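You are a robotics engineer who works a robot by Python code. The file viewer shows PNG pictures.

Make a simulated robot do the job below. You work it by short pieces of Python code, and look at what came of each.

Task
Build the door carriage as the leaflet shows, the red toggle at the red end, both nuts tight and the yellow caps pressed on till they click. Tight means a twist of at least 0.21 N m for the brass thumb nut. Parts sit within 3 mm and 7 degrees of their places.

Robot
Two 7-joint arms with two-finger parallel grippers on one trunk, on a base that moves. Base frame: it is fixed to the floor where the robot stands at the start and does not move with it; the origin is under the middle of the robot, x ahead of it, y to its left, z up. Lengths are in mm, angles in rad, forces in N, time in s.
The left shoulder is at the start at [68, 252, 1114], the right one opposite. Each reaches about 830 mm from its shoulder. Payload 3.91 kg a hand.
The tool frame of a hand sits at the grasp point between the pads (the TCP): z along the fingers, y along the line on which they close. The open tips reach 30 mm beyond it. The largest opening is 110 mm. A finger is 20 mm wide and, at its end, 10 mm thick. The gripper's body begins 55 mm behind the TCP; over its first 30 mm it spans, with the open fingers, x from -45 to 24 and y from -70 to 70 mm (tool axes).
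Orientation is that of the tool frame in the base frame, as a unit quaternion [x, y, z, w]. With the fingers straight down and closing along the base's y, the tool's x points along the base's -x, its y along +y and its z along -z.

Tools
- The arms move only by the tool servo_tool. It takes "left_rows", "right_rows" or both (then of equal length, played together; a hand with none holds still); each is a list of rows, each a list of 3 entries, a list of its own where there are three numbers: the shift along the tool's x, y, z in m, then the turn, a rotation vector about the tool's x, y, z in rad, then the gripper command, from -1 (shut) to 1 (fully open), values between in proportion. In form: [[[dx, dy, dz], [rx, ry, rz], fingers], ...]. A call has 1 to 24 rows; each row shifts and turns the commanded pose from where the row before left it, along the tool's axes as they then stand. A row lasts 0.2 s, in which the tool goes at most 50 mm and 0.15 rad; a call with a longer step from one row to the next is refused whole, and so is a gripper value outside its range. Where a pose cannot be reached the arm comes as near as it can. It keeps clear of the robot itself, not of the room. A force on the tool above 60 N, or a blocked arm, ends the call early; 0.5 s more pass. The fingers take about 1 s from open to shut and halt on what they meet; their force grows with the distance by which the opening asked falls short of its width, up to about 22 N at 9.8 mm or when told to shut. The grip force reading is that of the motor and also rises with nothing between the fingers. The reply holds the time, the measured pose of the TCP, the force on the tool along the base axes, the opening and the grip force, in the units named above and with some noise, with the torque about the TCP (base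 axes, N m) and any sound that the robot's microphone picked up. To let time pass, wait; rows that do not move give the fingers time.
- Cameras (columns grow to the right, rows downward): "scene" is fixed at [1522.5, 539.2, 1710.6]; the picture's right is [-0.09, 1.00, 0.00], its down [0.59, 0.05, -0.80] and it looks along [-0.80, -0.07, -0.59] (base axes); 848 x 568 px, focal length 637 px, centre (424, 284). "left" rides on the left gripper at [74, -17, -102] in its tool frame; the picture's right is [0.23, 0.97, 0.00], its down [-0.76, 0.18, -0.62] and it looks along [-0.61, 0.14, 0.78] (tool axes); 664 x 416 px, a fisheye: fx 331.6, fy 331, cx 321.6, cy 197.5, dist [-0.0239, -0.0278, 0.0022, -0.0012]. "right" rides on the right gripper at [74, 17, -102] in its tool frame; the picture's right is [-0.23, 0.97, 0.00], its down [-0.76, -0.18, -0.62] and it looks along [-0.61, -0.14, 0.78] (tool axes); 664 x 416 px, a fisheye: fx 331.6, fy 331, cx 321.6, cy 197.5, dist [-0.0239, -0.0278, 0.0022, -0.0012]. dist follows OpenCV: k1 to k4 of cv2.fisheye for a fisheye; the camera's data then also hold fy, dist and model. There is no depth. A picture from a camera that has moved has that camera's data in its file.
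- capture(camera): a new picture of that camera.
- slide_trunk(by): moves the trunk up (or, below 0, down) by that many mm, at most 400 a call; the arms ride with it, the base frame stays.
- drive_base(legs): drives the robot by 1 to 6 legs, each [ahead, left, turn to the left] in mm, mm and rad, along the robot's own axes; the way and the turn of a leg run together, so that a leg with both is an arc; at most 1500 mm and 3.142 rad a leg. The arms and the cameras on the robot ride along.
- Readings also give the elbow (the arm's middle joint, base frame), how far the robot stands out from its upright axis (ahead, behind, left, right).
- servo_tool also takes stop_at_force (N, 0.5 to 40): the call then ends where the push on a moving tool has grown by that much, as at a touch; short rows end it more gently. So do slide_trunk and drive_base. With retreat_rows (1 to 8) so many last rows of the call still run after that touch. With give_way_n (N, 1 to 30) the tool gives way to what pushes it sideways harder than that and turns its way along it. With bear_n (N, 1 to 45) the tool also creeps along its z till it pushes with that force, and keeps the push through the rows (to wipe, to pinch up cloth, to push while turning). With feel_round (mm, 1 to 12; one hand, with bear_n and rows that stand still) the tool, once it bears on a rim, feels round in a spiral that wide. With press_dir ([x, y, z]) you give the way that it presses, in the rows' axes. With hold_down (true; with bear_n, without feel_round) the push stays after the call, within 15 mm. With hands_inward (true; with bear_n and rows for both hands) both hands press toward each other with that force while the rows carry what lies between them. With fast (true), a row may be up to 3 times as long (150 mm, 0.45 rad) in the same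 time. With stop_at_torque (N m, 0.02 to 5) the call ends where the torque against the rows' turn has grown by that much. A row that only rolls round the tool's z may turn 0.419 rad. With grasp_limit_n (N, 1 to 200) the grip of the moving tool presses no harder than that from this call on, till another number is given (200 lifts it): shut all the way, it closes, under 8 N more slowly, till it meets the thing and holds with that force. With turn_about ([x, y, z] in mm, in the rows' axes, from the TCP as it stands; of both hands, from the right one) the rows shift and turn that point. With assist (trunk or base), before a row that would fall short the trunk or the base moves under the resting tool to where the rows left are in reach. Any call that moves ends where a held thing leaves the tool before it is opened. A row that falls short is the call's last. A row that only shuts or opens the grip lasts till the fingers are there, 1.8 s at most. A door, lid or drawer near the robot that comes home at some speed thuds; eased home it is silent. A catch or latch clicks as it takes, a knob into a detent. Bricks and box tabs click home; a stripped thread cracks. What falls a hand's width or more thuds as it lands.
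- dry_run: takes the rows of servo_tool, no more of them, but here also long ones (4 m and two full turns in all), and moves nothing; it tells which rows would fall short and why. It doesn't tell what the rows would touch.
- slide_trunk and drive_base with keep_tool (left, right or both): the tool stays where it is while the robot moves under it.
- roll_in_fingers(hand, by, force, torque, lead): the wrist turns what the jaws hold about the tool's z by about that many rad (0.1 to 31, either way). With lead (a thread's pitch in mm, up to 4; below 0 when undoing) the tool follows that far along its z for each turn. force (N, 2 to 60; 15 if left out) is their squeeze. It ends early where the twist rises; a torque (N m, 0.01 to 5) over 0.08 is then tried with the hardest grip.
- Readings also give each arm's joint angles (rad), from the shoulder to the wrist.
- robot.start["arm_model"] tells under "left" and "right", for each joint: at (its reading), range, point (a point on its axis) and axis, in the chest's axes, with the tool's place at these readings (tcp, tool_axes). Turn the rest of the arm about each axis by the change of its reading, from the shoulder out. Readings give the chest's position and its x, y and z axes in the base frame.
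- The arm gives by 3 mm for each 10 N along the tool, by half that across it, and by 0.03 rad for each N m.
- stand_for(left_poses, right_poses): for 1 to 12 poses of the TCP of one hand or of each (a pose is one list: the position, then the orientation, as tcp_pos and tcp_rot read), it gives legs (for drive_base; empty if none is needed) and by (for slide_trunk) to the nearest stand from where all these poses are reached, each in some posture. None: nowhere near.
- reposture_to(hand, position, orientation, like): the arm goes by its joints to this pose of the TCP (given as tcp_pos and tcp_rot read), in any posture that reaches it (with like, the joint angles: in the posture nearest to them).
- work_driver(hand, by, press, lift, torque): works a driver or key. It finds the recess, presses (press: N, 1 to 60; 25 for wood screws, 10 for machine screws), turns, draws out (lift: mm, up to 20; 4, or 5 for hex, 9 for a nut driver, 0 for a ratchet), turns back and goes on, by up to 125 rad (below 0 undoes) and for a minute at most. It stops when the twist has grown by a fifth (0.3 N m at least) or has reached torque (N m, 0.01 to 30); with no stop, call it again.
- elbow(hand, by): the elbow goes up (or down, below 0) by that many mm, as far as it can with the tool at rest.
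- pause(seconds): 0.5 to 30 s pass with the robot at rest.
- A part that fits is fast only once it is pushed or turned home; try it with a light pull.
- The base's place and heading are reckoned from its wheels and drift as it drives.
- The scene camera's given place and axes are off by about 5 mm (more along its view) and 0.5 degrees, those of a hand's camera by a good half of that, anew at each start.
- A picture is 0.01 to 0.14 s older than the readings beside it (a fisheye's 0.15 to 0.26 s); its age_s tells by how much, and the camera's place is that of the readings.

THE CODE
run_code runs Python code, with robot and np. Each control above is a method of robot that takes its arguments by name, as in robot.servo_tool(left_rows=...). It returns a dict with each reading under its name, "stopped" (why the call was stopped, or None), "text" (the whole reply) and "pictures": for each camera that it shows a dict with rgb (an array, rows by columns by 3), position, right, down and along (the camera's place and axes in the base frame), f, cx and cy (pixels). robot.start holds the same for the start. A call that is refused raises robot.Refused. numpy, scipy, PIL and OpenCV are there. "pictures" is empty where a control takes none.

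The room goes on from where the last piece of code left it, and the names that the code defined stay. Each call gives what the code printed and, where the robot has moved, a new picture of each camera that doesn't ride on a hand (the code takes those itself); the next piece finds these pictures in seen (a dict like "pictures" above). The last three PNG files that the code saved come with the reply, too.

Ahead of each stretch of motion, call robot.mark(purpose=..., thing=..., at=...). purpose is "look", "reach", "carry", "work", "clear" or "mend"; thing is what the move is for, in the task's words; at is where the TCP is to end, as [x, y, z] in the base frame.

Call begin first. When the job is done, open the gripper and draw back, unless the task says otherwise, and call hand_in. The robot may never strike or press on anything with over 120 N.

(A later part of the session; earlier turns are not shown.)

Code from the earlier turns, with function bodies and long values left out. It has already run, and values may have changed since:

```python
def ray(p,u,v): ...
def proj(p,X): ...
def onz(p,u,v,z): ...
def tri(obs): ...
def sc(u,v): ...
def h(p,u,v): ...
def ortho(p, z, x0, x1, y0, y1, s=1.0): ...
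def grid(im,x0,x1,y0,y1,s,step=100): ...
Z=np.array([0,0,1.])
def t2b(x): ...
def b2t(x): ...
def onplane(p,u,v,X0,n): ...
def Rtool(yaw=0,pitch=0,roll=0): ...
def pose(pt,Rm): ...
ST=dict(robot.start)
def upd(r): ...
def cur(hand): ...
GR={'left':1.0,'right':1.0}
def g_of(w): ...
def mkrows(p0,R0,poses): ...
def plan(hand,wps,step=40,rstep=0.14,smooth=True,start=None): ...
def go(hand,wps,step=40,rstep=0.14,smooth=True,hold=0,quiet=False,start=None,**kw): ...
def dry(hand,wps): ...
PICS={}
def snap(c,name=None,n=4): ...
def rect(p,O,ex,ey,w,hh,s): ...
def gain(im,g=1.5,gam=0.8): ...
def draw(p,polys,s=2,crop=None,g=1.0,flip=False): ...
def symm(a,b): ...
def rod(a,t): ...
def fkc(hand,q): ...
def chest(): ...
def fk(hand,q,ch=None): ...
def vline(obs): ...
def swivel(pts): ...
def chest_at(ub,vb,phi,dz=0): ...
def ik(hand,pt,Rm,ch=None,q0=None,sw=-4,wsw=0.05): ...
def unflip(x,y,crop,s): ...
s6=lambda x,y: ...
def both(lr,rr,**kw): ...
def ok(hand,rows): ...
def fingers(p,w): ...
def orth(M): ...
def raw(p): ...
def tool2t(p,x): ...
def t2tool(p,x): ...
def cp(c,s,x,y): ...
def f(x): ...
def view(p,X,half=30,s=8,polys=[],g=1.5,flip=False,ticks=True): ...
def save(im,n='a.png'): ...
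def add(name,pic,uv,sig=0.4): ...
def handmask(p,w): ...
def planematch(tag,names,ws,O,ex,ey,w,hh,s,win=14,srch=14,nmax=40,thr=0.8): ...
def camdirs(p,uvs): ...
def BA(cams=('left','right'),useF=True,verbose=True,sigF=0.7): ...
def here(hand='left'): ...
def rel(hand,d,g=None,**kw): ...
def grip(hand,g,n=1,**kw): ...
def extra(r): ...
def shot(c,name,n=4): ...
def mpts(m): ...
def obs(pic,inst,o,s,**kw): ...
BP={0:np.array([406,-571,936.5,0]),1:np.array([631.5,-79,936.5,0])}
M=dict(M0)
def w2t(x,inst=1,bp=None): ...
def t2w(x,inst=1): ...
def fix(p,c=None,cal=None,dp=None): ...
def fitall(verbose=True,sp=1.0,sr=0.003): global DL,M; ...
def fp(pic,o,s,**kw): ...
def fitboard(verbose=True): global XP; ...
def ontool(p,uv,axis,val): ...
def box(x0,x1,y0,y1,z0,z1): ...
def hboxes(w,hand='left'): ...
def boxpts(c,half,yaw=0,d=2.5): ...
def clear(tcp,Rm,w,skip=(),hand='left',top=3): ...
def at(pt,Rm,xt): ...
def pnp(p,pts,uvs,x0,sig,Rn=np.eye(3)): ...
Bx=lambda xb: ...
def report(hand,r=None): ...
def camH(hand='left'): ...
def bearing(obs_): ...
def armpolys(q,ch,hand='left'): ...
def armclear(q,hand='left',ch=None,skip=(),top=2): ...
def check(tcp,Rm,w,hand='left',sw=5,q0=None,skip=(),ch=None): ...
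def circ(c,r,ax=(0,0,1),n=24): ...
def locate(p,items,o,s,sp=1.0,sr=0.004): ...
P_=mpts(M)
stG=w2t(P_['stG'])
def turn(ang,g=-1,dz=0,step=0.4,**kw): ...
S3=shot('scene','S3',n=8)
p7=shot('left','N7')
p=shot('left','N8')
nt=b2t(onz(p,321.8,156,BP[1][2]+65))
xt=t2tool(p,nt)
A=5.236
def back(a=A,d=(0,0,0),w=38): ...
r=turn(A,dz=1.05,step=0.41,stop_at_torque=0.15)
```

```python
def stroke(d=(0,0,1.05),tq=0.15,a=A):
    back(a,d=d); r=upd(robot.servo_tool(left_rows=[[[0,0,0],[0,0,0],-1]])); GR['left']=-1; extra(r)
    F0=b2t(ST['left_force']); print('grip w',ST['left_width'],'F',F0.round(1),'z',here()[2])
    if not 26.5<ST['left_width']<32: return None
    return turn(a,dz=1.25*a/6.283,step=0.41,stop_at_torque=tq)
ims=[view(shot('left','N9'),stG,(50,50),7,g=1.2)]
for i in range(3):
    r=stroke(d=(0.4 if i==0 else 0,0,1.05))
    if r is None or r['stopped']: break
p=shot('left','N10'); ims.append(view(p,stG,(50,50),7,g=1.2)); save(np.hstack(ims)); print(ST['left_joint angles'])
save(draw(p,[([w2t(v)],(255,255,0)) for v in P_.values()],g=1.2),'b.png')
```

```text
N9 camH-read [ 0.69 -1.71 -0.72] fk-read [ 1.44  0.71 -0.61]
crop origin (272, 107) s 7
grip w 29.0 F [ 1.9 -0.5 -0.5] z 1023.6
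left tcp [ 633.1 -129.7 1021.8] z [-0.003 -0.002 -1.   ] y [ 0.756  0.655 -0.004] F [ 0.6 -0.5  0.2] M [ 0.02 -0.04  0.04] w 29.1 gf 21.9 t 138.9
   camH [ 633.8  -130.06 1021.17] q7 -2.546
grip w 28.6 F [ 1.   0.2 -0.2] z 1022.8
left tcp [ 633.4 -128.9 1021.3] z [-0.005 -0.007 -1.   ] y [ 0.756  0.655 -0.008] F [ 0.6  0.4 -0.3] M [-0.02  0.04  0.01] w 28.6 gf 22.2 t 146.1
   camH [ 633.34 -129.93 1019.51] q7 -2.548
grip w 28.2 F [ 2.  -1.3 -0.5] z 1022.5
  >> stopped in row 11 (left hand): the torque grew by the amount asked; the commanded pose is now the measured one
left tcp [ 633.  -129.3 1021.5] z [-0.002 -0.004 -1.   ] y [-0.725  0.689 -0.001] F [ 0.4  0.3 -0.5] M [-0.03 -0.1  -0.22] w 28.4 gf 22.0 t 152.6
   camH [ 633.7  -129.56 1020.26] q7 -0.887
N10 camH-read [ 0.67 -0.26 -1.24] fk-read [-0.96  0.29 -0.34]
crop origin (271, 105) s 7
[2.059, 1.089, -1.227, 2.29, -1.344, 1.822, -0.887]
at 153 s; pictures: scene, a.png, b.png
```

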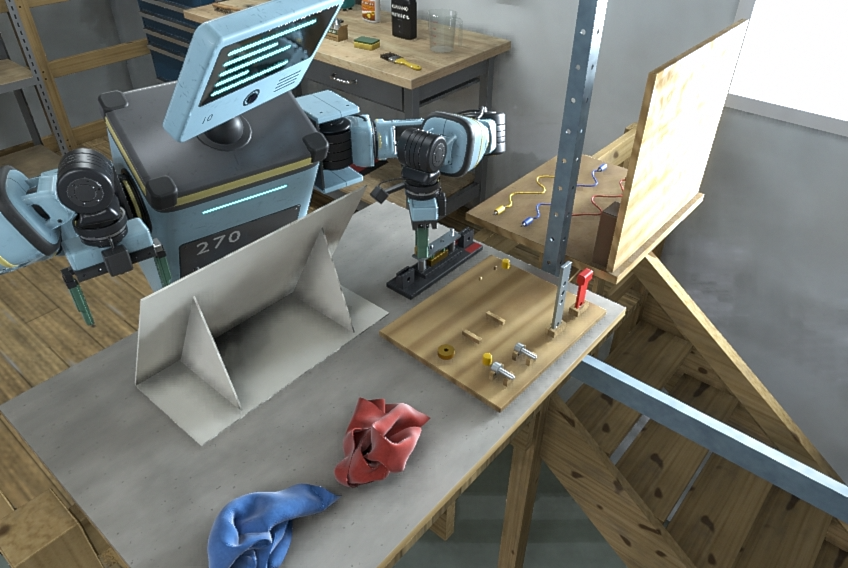

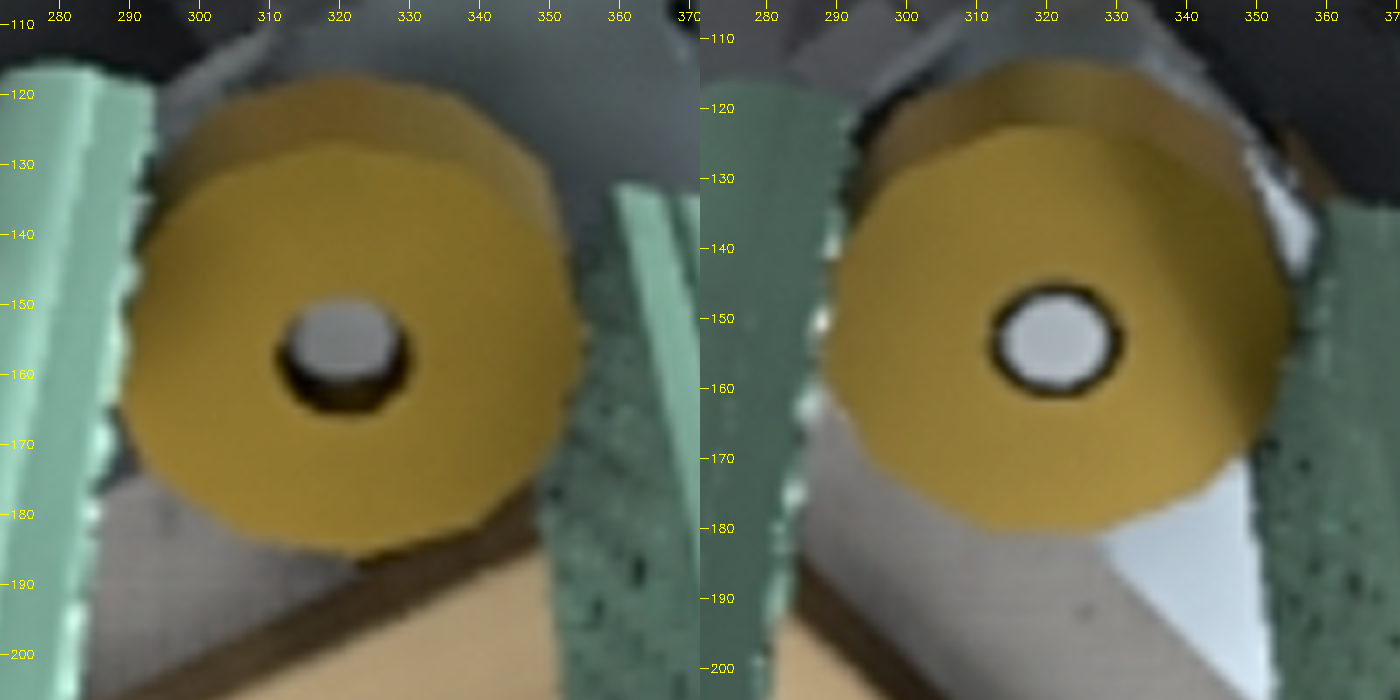

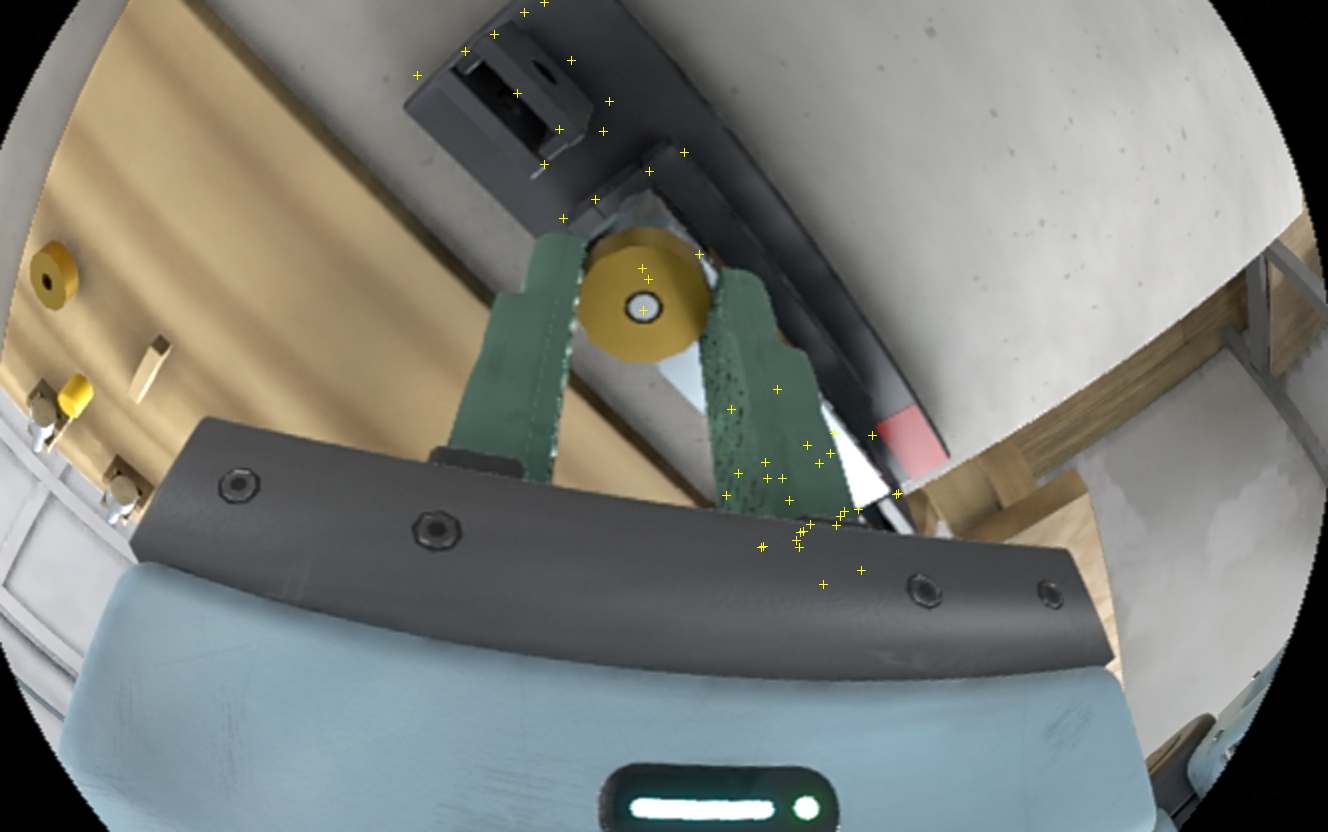

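```python
r=upd(robot.pause(seconds=0.6)); extra(r); report('left'); print(ST['left_joint angles'])
p=shot('left','N11'); save(draw(p,[([w2t(v)],(255,255,0)) for v in P_.values()],g=1.2))
S4=shot('scene','S4',n=8)
save(np.vstack([draw(s_,[],s=7,crop=(380,225,520,305),g=1.3) for s_ in (S3,S4)]),'b.png')
```

```text
left tcp [ 633.  -129.3 1021.5] z [-0.002 -0.004 -1.   ] y [-0.727  0.687 -0.001] F [ 0.4  0.  -0.3] M [-0.07 -0.16 -0.13] w 28.1 gf 22.1 t 153.2
[2.059, 1.089, -1.227, 2.29, -1.344, 1.822, -0.883]
N11 camH-read [-0.49  0.43 -0.63] fk-read [-0.78  0.21 -0.31]
at 153 s; pictures: scene, a.png, b.png
```

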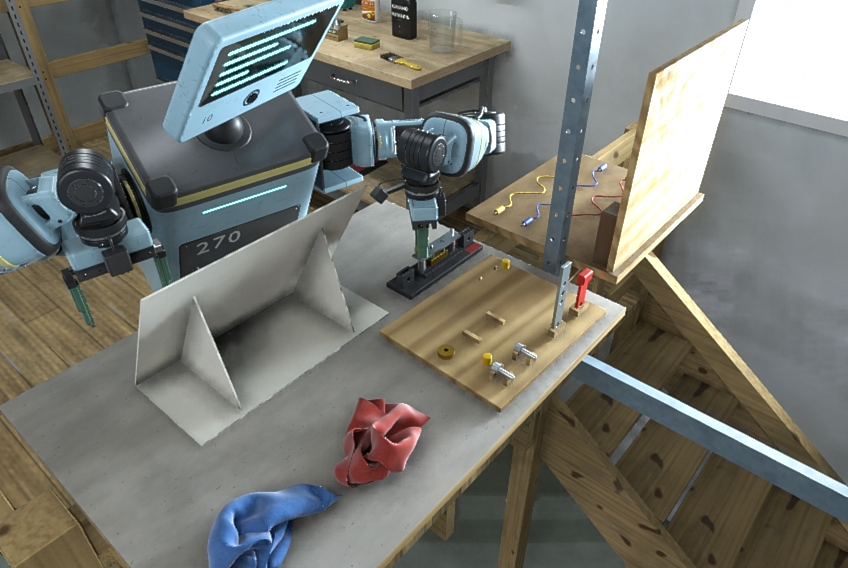

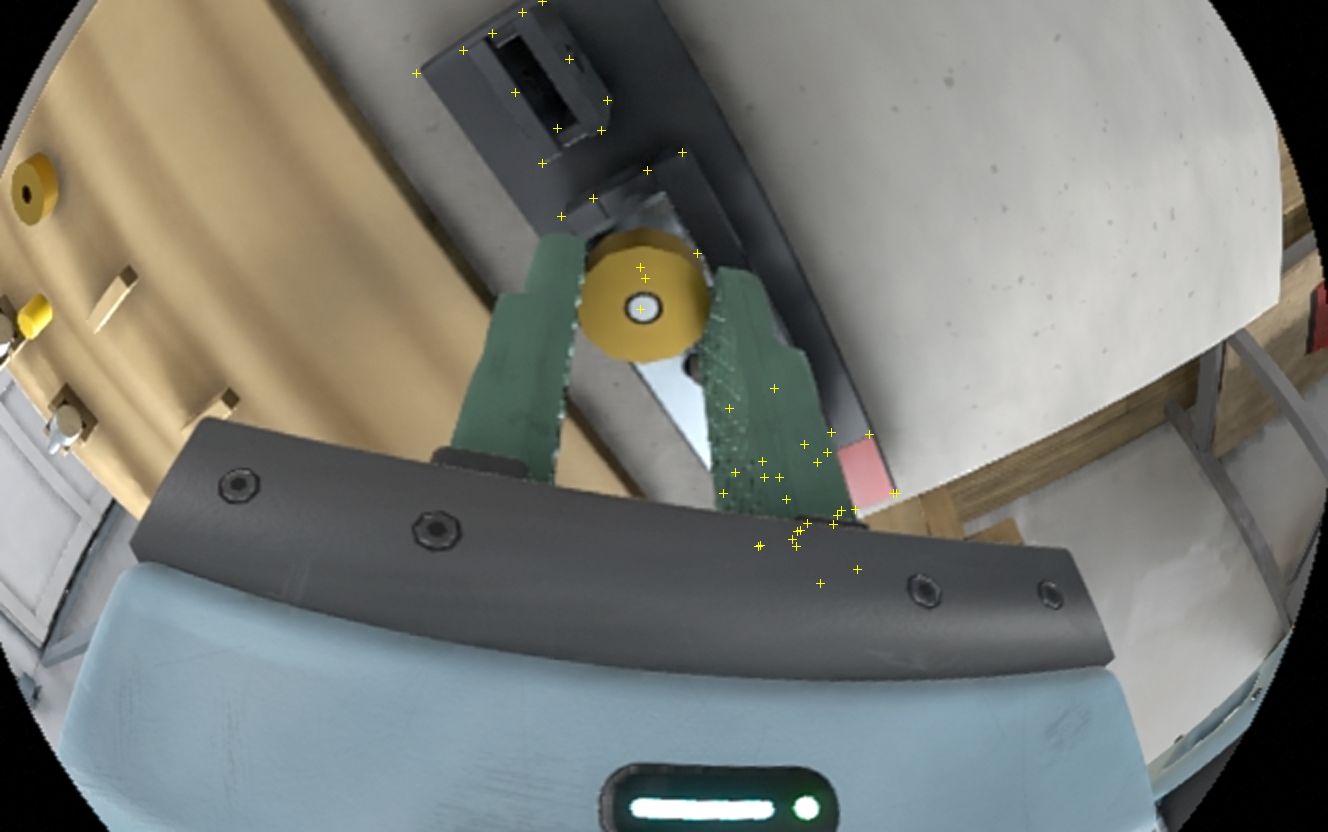

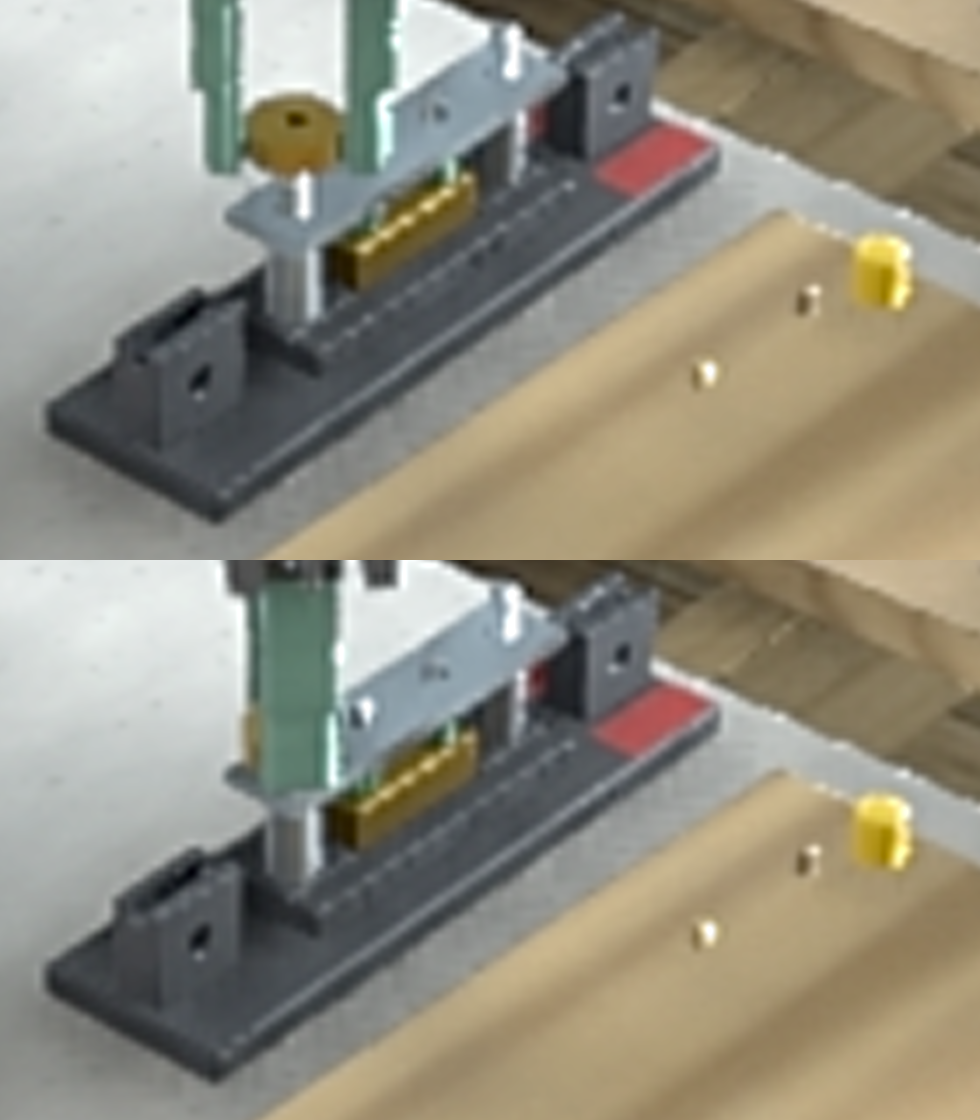

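```python
def tighten(goal=0.30,maxn=10,da=0.08):
    for i in range(maxn):
        rows=[[[0,0,0],[0,0,da/2],-1]]*2+[[[0,0,0],[0,0,0],-1]]*2
        r=upd(robot.servo_tool(left_rows=rows)); extra(r); m=ST['left_moment'][2]
        print('Mz',m,'q7',ST['left_joint angles'][6],'w',ST['left_width'],'F',b2t(ST['left_force']).round(1))
        if m>=goal or r['stopped']: break
tighten(maxn=4)
p=shot('left','N12'); save(draw(p,[([w2t(v)],(255,255,0)) for v in P_.values()],g=1.2))
save(np.hstack([view(PICS[n],stG,(45,45),5,g=1.2) for n in ['N10','N11','N12']]),'b.png')
```

```text
Mz 0.2 q7 -0.955 w 28.1 F [-0.1 -0.3 -0.6]
Mz 0.36 q7 -1.028 w 28.3 F [1.9 0.9 0.4]
N12 camH-read [ 0.5   0.43 -2.3 ] fk-read [-1.01  0.2  -0.3 ]
crop origin (276, 110) s 5
crop origin (275, 109) s 5
crop origin (276, 109) s 5
at 155 s; pictures: scene, a.png, b.png
```

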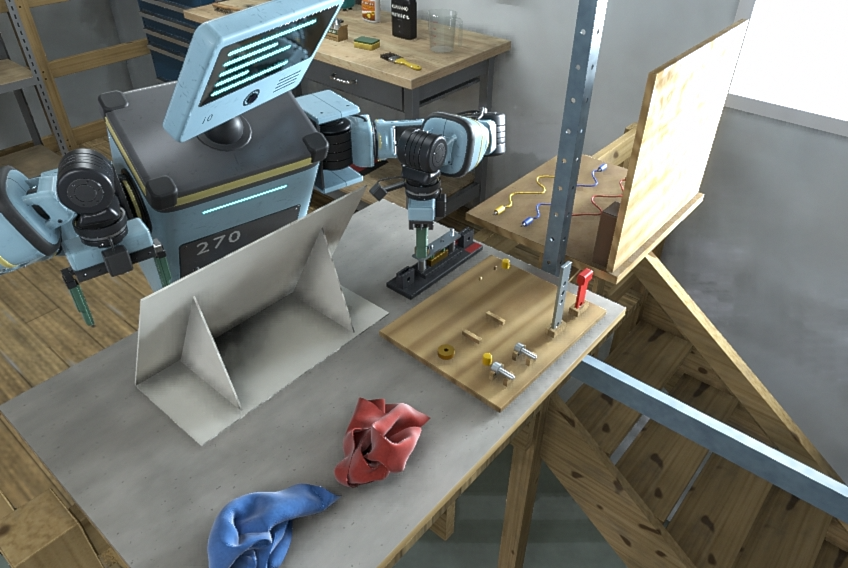

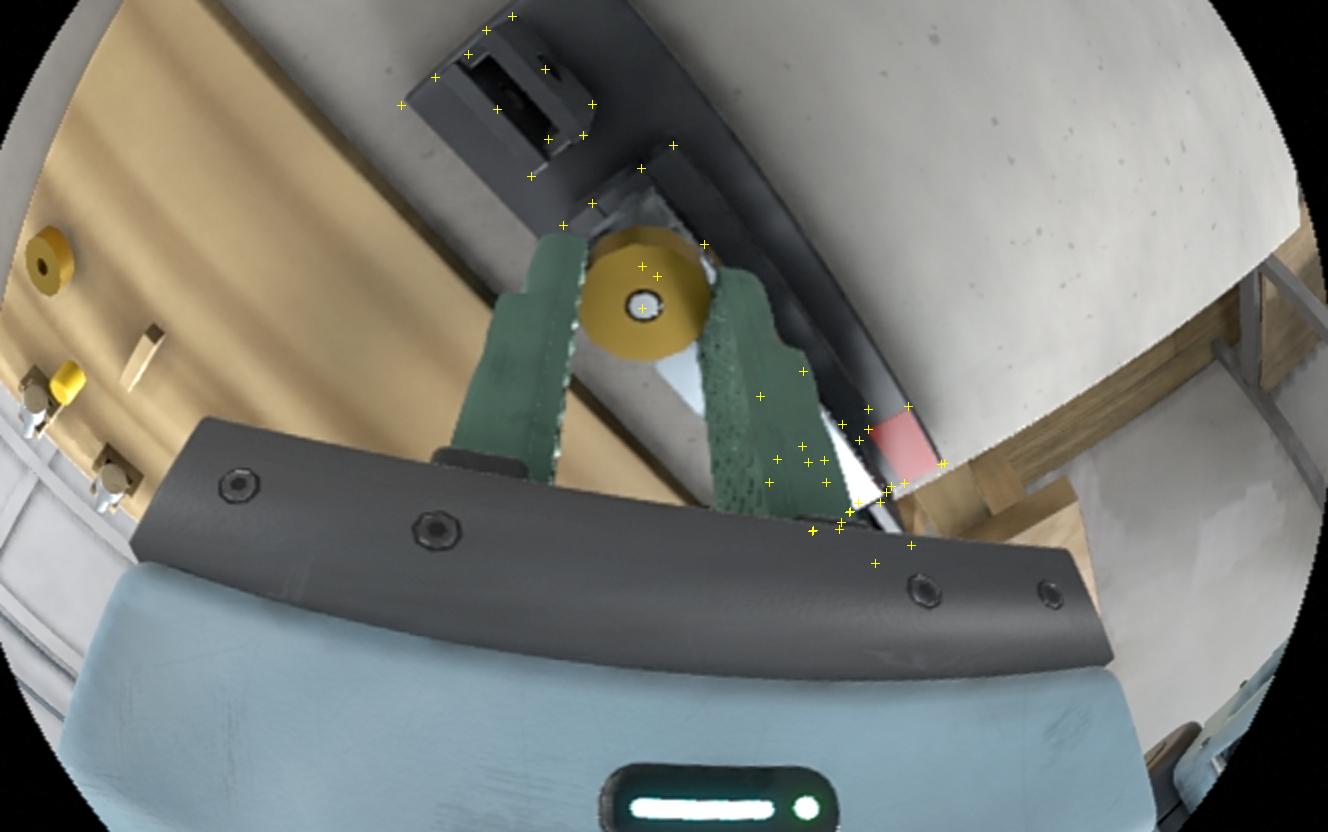

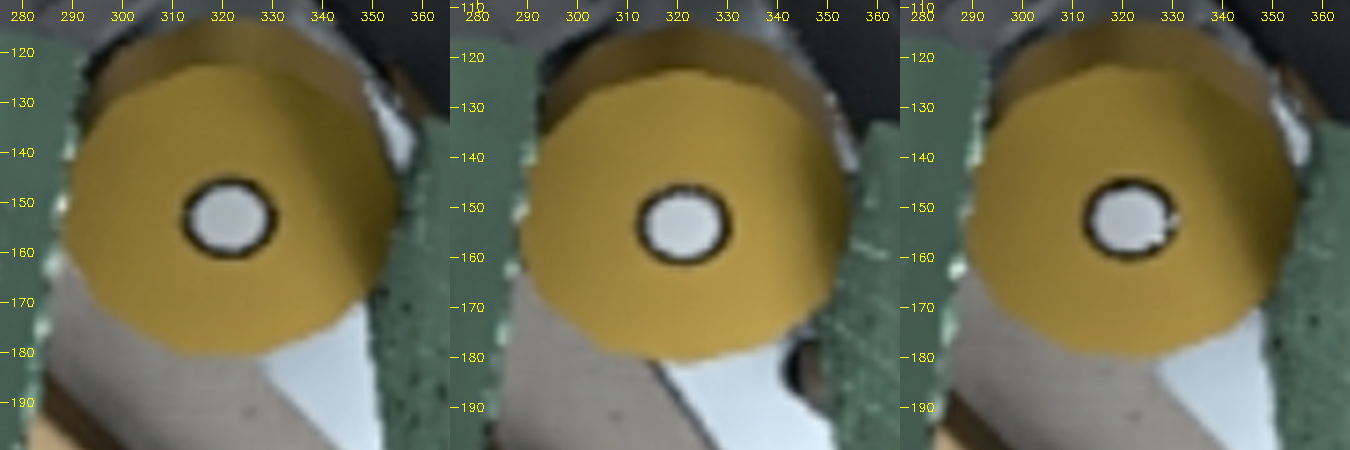

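```python
robot.mark(purpose='clear',thing='brass thumb nut',at=list(t2b(here()+[0,0,20])))
grip('left',g_of(42))
n2=np.array([825.2,-289.9,951.8]); Rg=Rtool(90)
check(n2+[0,0,22],Rg,42,sw=-10)
robot.mark(purpose='reach',thing='second brass thumb nut',at=list(t2b(n2+[0,0,22])))
x=here(); wps=[(x+[0,0,18],),(x+[60,-5,20],Rtool(60)),([785,-170,1005],Rg)]
if ok('left',plan('left',wps,step=35,smooth=False)):
    go('left',wps,step=35,smooth=False,hold=1); p=shot('left','N13')
    save(view(p,stG-[0,0,12],(50,50),9,[(w2t(circ([0,-M['sb'],z],r_)),(255,0,0)) for z,r_ in [(45.8,7)]],g=1.2))
    go('left',[(n2+[0,0,42],)],step=35,hold=1); p=shot('left','N14'); save(draw(p,[],g=1.0),'b.png')
    save(view(p,n2,(60,60),8,[(circ(n2,15.6),(255,0,0))],g=1.0),'c.png'); print(ST['left_joint angles'],b2t(ST['left_elbow']))
```

```text
left tcp [ 633.3 -129.1 1021.4] z [ 0.  0. -1.] y [-0.609  0.793  0.   ] F [ 0.1  0.2 -0.3] M [-0.02  0.01  0.04] w 42.2 gf 0.1 t 155.7
q [ 2.03  0.43 -1.36  1.33 -1.65  1.75 -0.47] err 0.0 [(118, 'post', 'el'), (122, 'leaflet', 'fa')] [(153.2, 'bar', 'wrist'), (153.5, 'bar', 'blue'), (154.9, 'bar', 'rail')]
left tcp [ 783.7 -168.6 1006.4] z [-0.003 -0.003 -1.   ] y [-1.    -0.     0.003] F [0.8 0.6 0.4] M [-0.01  0.05 -0.02] w 42.2 gf 0.1 t 157.9
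N13 camH-read [ 1.49 -0.15 -2.45] fk-read [ 0.68 -0.63 -2.86]
crop origin (479, 207) s 9
left tcp [ 825.7 -292.1  992.3] z [-0.003 -0.003 -1.   ] y [-1.     0.002  0.003] F [0.7 0.  0.2] M [-0.03 -0.07 -0.01] w 42.2 gf 0.1 t 159.3
N14 camH-read [1.84 1.14 0.42] fk-read [0.54 0.47 0.44]
crop origin (263, 77) s 8
[2.082, 0.428, -1.401, 1.314, -1.597, 1.742, -0.473] [ 660.576  -35.136 1132.8  ]
at 159 s; pictures: scene, a.png, b.png, c.png
```

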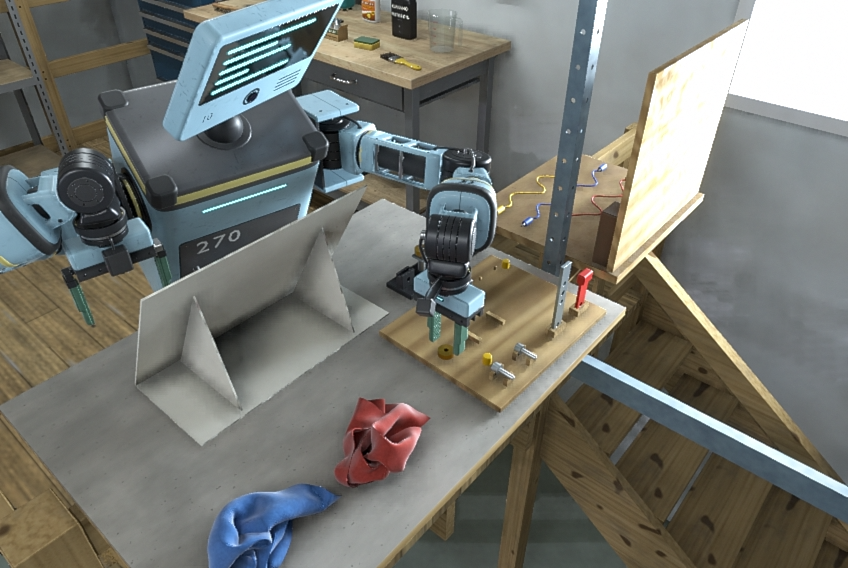

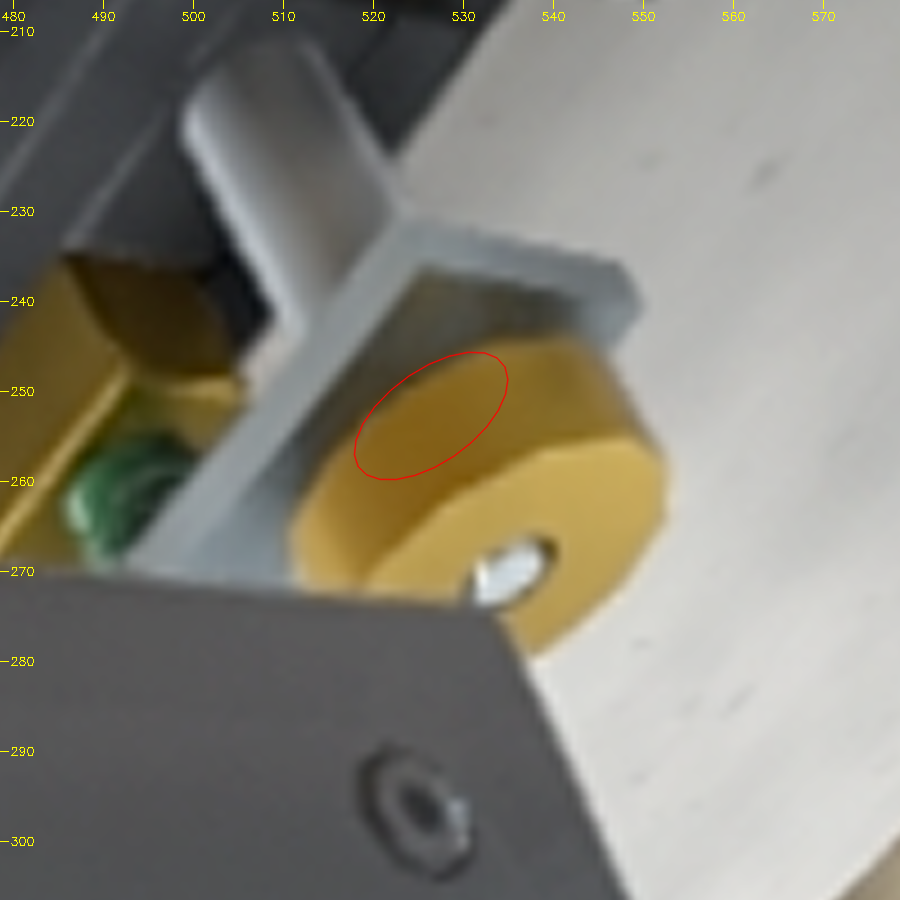

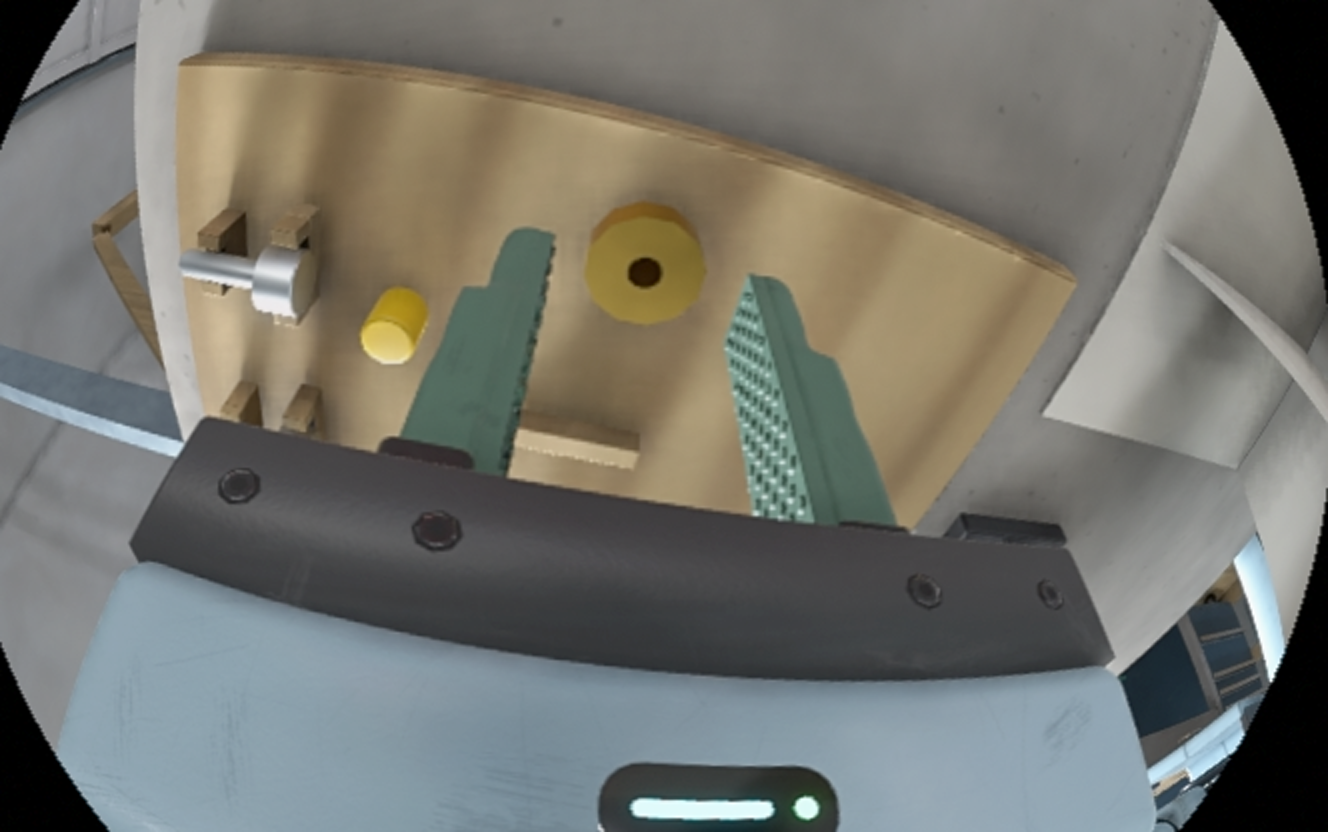

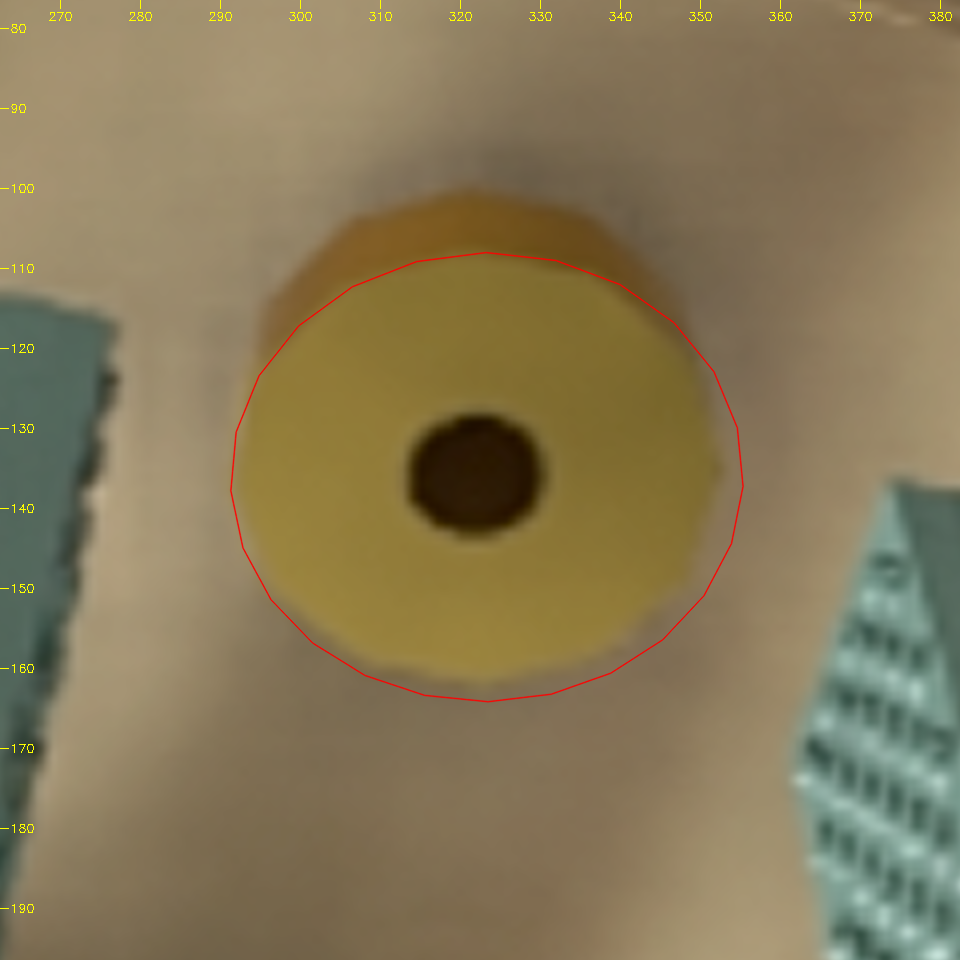

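```python
p=PICS['N14']; o=(263,77); ZN=951.5
c=b2t(onz(p,*cp(o,8,476,476),ZN)); print(c)
vs=np.array([b2t(onz(p,*cp(o,8,*uv),ZN))-c for uv in [(468,249),(593,273),(723,468),(690,577),(600,652),(484,684),(365,660),(277,590)]])
ang=np.degrees(np.arctan2(vs[:,1],vs[:,0])); print(np.linalg.norm(vs,axis=1).round(1),(ang%30).round(0))
a0=np.degrees(np.angle(np.exp(1j*np.radians(ang)*12).mean()))/12; flat=(a0+30)%30-15; print('flat normal',flat)
fp('N14',(0,0),2,cap2=(387,342)); fp('N14',o,8,nut2=(476,476))
Rg=Rtool(90+flat,0)
e=c-tool2t(p,[0,0,30]); x=here()
go('left',[(x+[e[0],e[1],e[2]+4],Rg),(x+[e[0],e[1],e[2]-8.5],)],step=15,smooth=False,hold=1)
grip('left',-1)
p=shot('left','N15'); zn=tool2t(p,[0,0,0])[2]-936.5; print(zn)
im1=view(p,c,(45,45),8,[(circ(tool2t(p,[0,0,zn-15]),4.2),(255,0,0))],g=1.0)
stR=w2t(P_['stR']); tgw=stR+[0,0,zn+6]
robot.mark(purpose='carry',thing='second brass thumb nut',at=list(t2b(tgw-[0,0,16])))
x=here(); wps=[(x+[-3,0,30],),([740,-170,1050],),(tgw+[14,-8,8],Rtool(90)),(tgw,)]
if 27<ST['left_width']<32 and ok('left',plan('left',wps,step=35)):
    go('left',wps,step=35,hold=2); p=shot('left','N16')
    save(draw(p,[([w2t(v)],(255,255,0)) for v in P_.values()],s=5,crop=(230,0,430,255),g=1.2),'b.png')
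    save(np.hstack([im1,view(p,tool2t(p,[0,0,24]),(45,45),8,[(circ(tool2t(p,[0,0,zn-15]),4.2),(255,0,0))],g=1.0)]))
```

```text
[ 825.96  -290.312  951.5  ]
[15.1 15.2 15.  15.1 14.9 15.1 14.9 14.7] [15. 16. 15. 15. 15. 15. 15. 16.]
flat normal 0.15839566418445195
left tcp [ 825.2 -290.7  973.6] z [-0.001 -0.004 -1.   ] y [-1.    -0.007  0.001] F [-0.2 -0.3 -0.1] M [-0.02  0.02  0.01] w 42.2 gf 0.0 t 160.7
left tcp [ 824.9 -290.9  973.7] z [ 0.004 -0.001 -1.   ] y [-1.    -0.007 -0.004] F [0.1 0.1 0. ] M [-0.04  0.01  0.03] w 28.1 gf 21.7 t 161.5
N15 camH-read [ 1.33  1.27 -1.61] fk-read [ 0.81  0.33 -1.03]
36.39586711923448
crop origin (276, 109) s 8
left tcp [ 634.6  -34.2 1042.8] z [-0.004 -0.001 -1.   ] y [-1.     0.002  0.004] F [ 0.1 -0.9 -0.3] M [-0.02  0.04  0.02] w 28.1 gf 22.2 t 164.3
N16 camH-read [ 0.23  1.93 -0.13] fk-read [0.32 1.84 0.98]
crop origin (277, 106) s 8
at 164 s; pictures: scene, b.png, a.png
```

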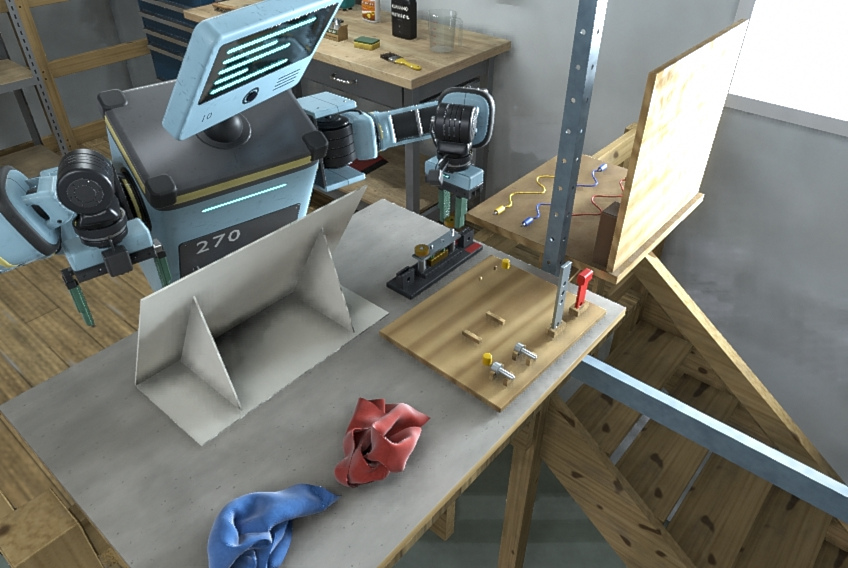

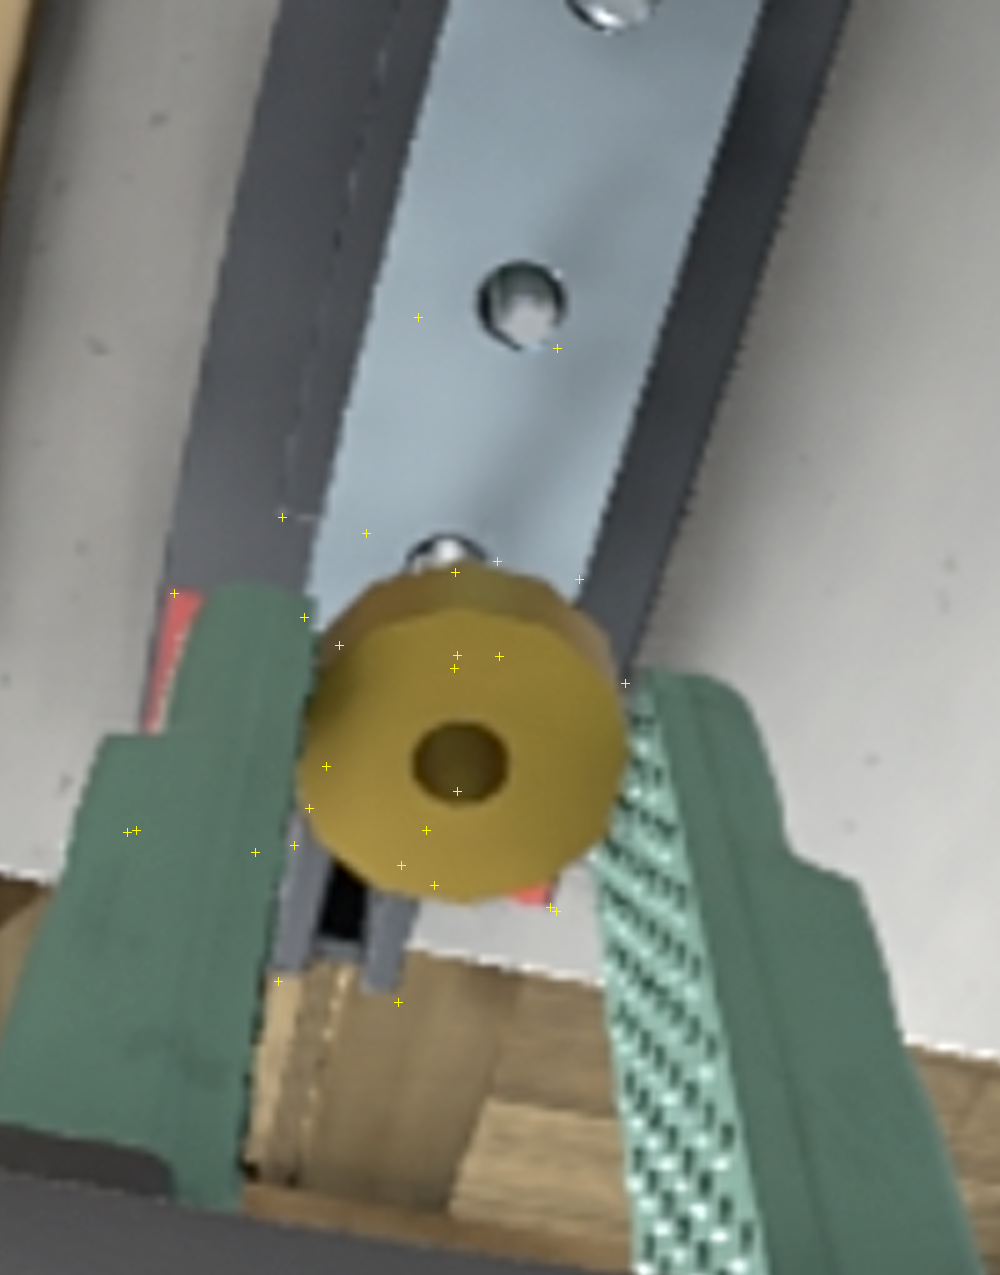

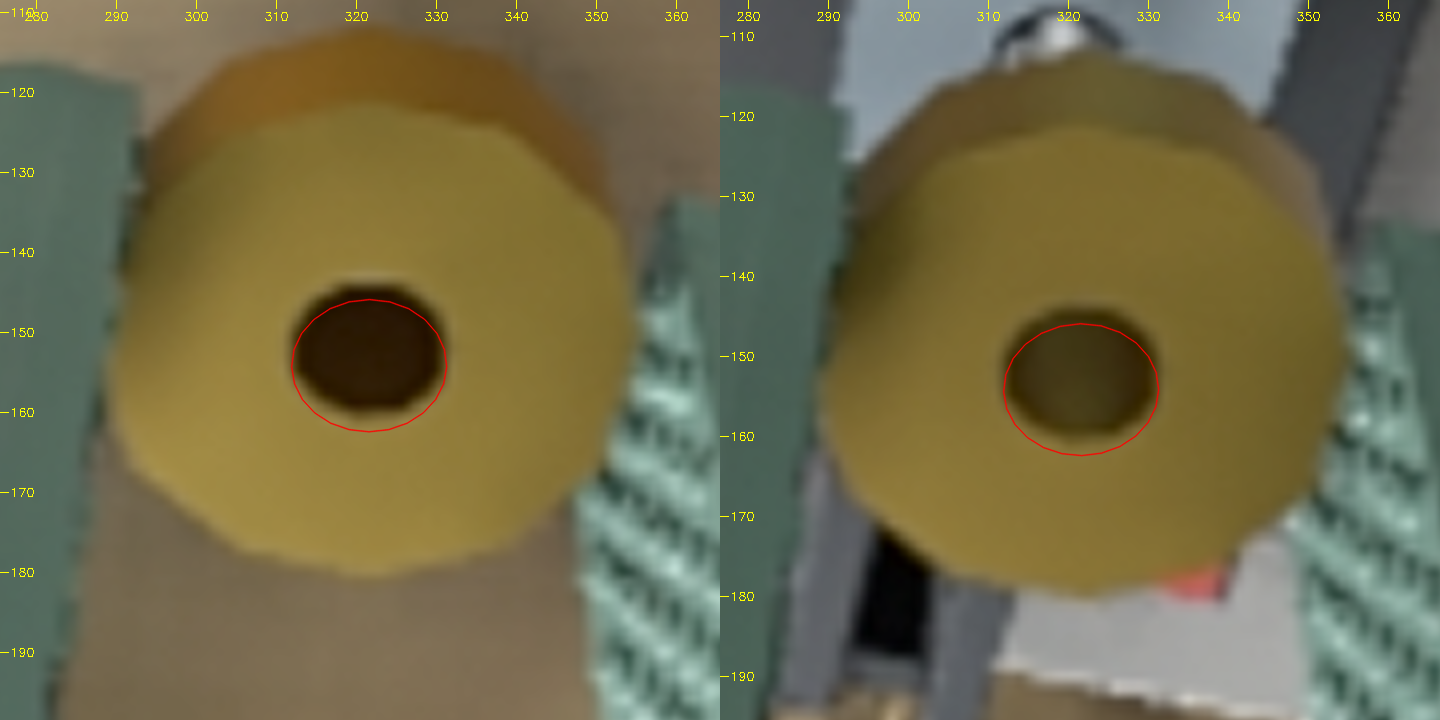

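```python
p=PICS['N16']
locate(p,[(P_[k],uv) for k,uv in dict(railrR=(279,513),rMO=(171,588),fEO=(547,904),ctorR=(271,972),ctofR=(393,993)).items()]+[([0,17,45.8],(522,302))],(230,0),5)
nb=ontool(p,(321.5,151.9),2,21.3)+[0,0,15]; w=t2w(tool2t(p,nb)); print(nb,w,P_['stR'],t2w(b2t(onz(p,*cp((230,0),5,448,533),BP[1][2]+45.8))))
e=P_['stR']-w; x=here(); aim=x+[e[0],e[1],0]
r=go('left',[(aim+[0,0,-3],),(aim+[0,0,-21],)],step=2.5,smooth=False,stop_at_force=3)
print('sunk below stud top',e[2]-(here()[2]-x[2]),camH())
p=shot('left','N17'); save(draw(p,[([w2t(v)],(255,255,0)) for v in P_.values()],s=5,crop=(230,0,430,255),g=1.2))
```

```text
dp [-0.9  1.1  0.5 -3.3 -1.5 -0.2] res [-0.3 -0.8 -0.2 -0.4 -0.1 -0.4  0.5  0.3  0.1  0.4  0.1  1. ]
[ 1.242 -0.355 36.3  ] [-0.766 48.167 68.671] [ 0.    47.863 61.574] [ 1.354 42.919 45.8  ]
  >> stopped in row 10 (left hand): the force on the tool changed by as much as was asked; the commanded pose now lies on the row's line, as far along as the tool got
left tcp [ 634.2  -32.4 1026.7] z [-0.004  0.001 -1.   ] y [-1.     0.002  0.004] F [-1.5  1.1  0.3] M [ 0.02  0.03 -0.03] w 28.1 gf 21.6 t 166.8
sunk below stud top 9.00256016299462 [ 635.34   -32.476 1024.281]
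N17 camH-read [ 1.12 -0.08 -2.42] fk-read [-0.02 -0.5   0.68]
at 167 s; pictures: scene, a.png
```

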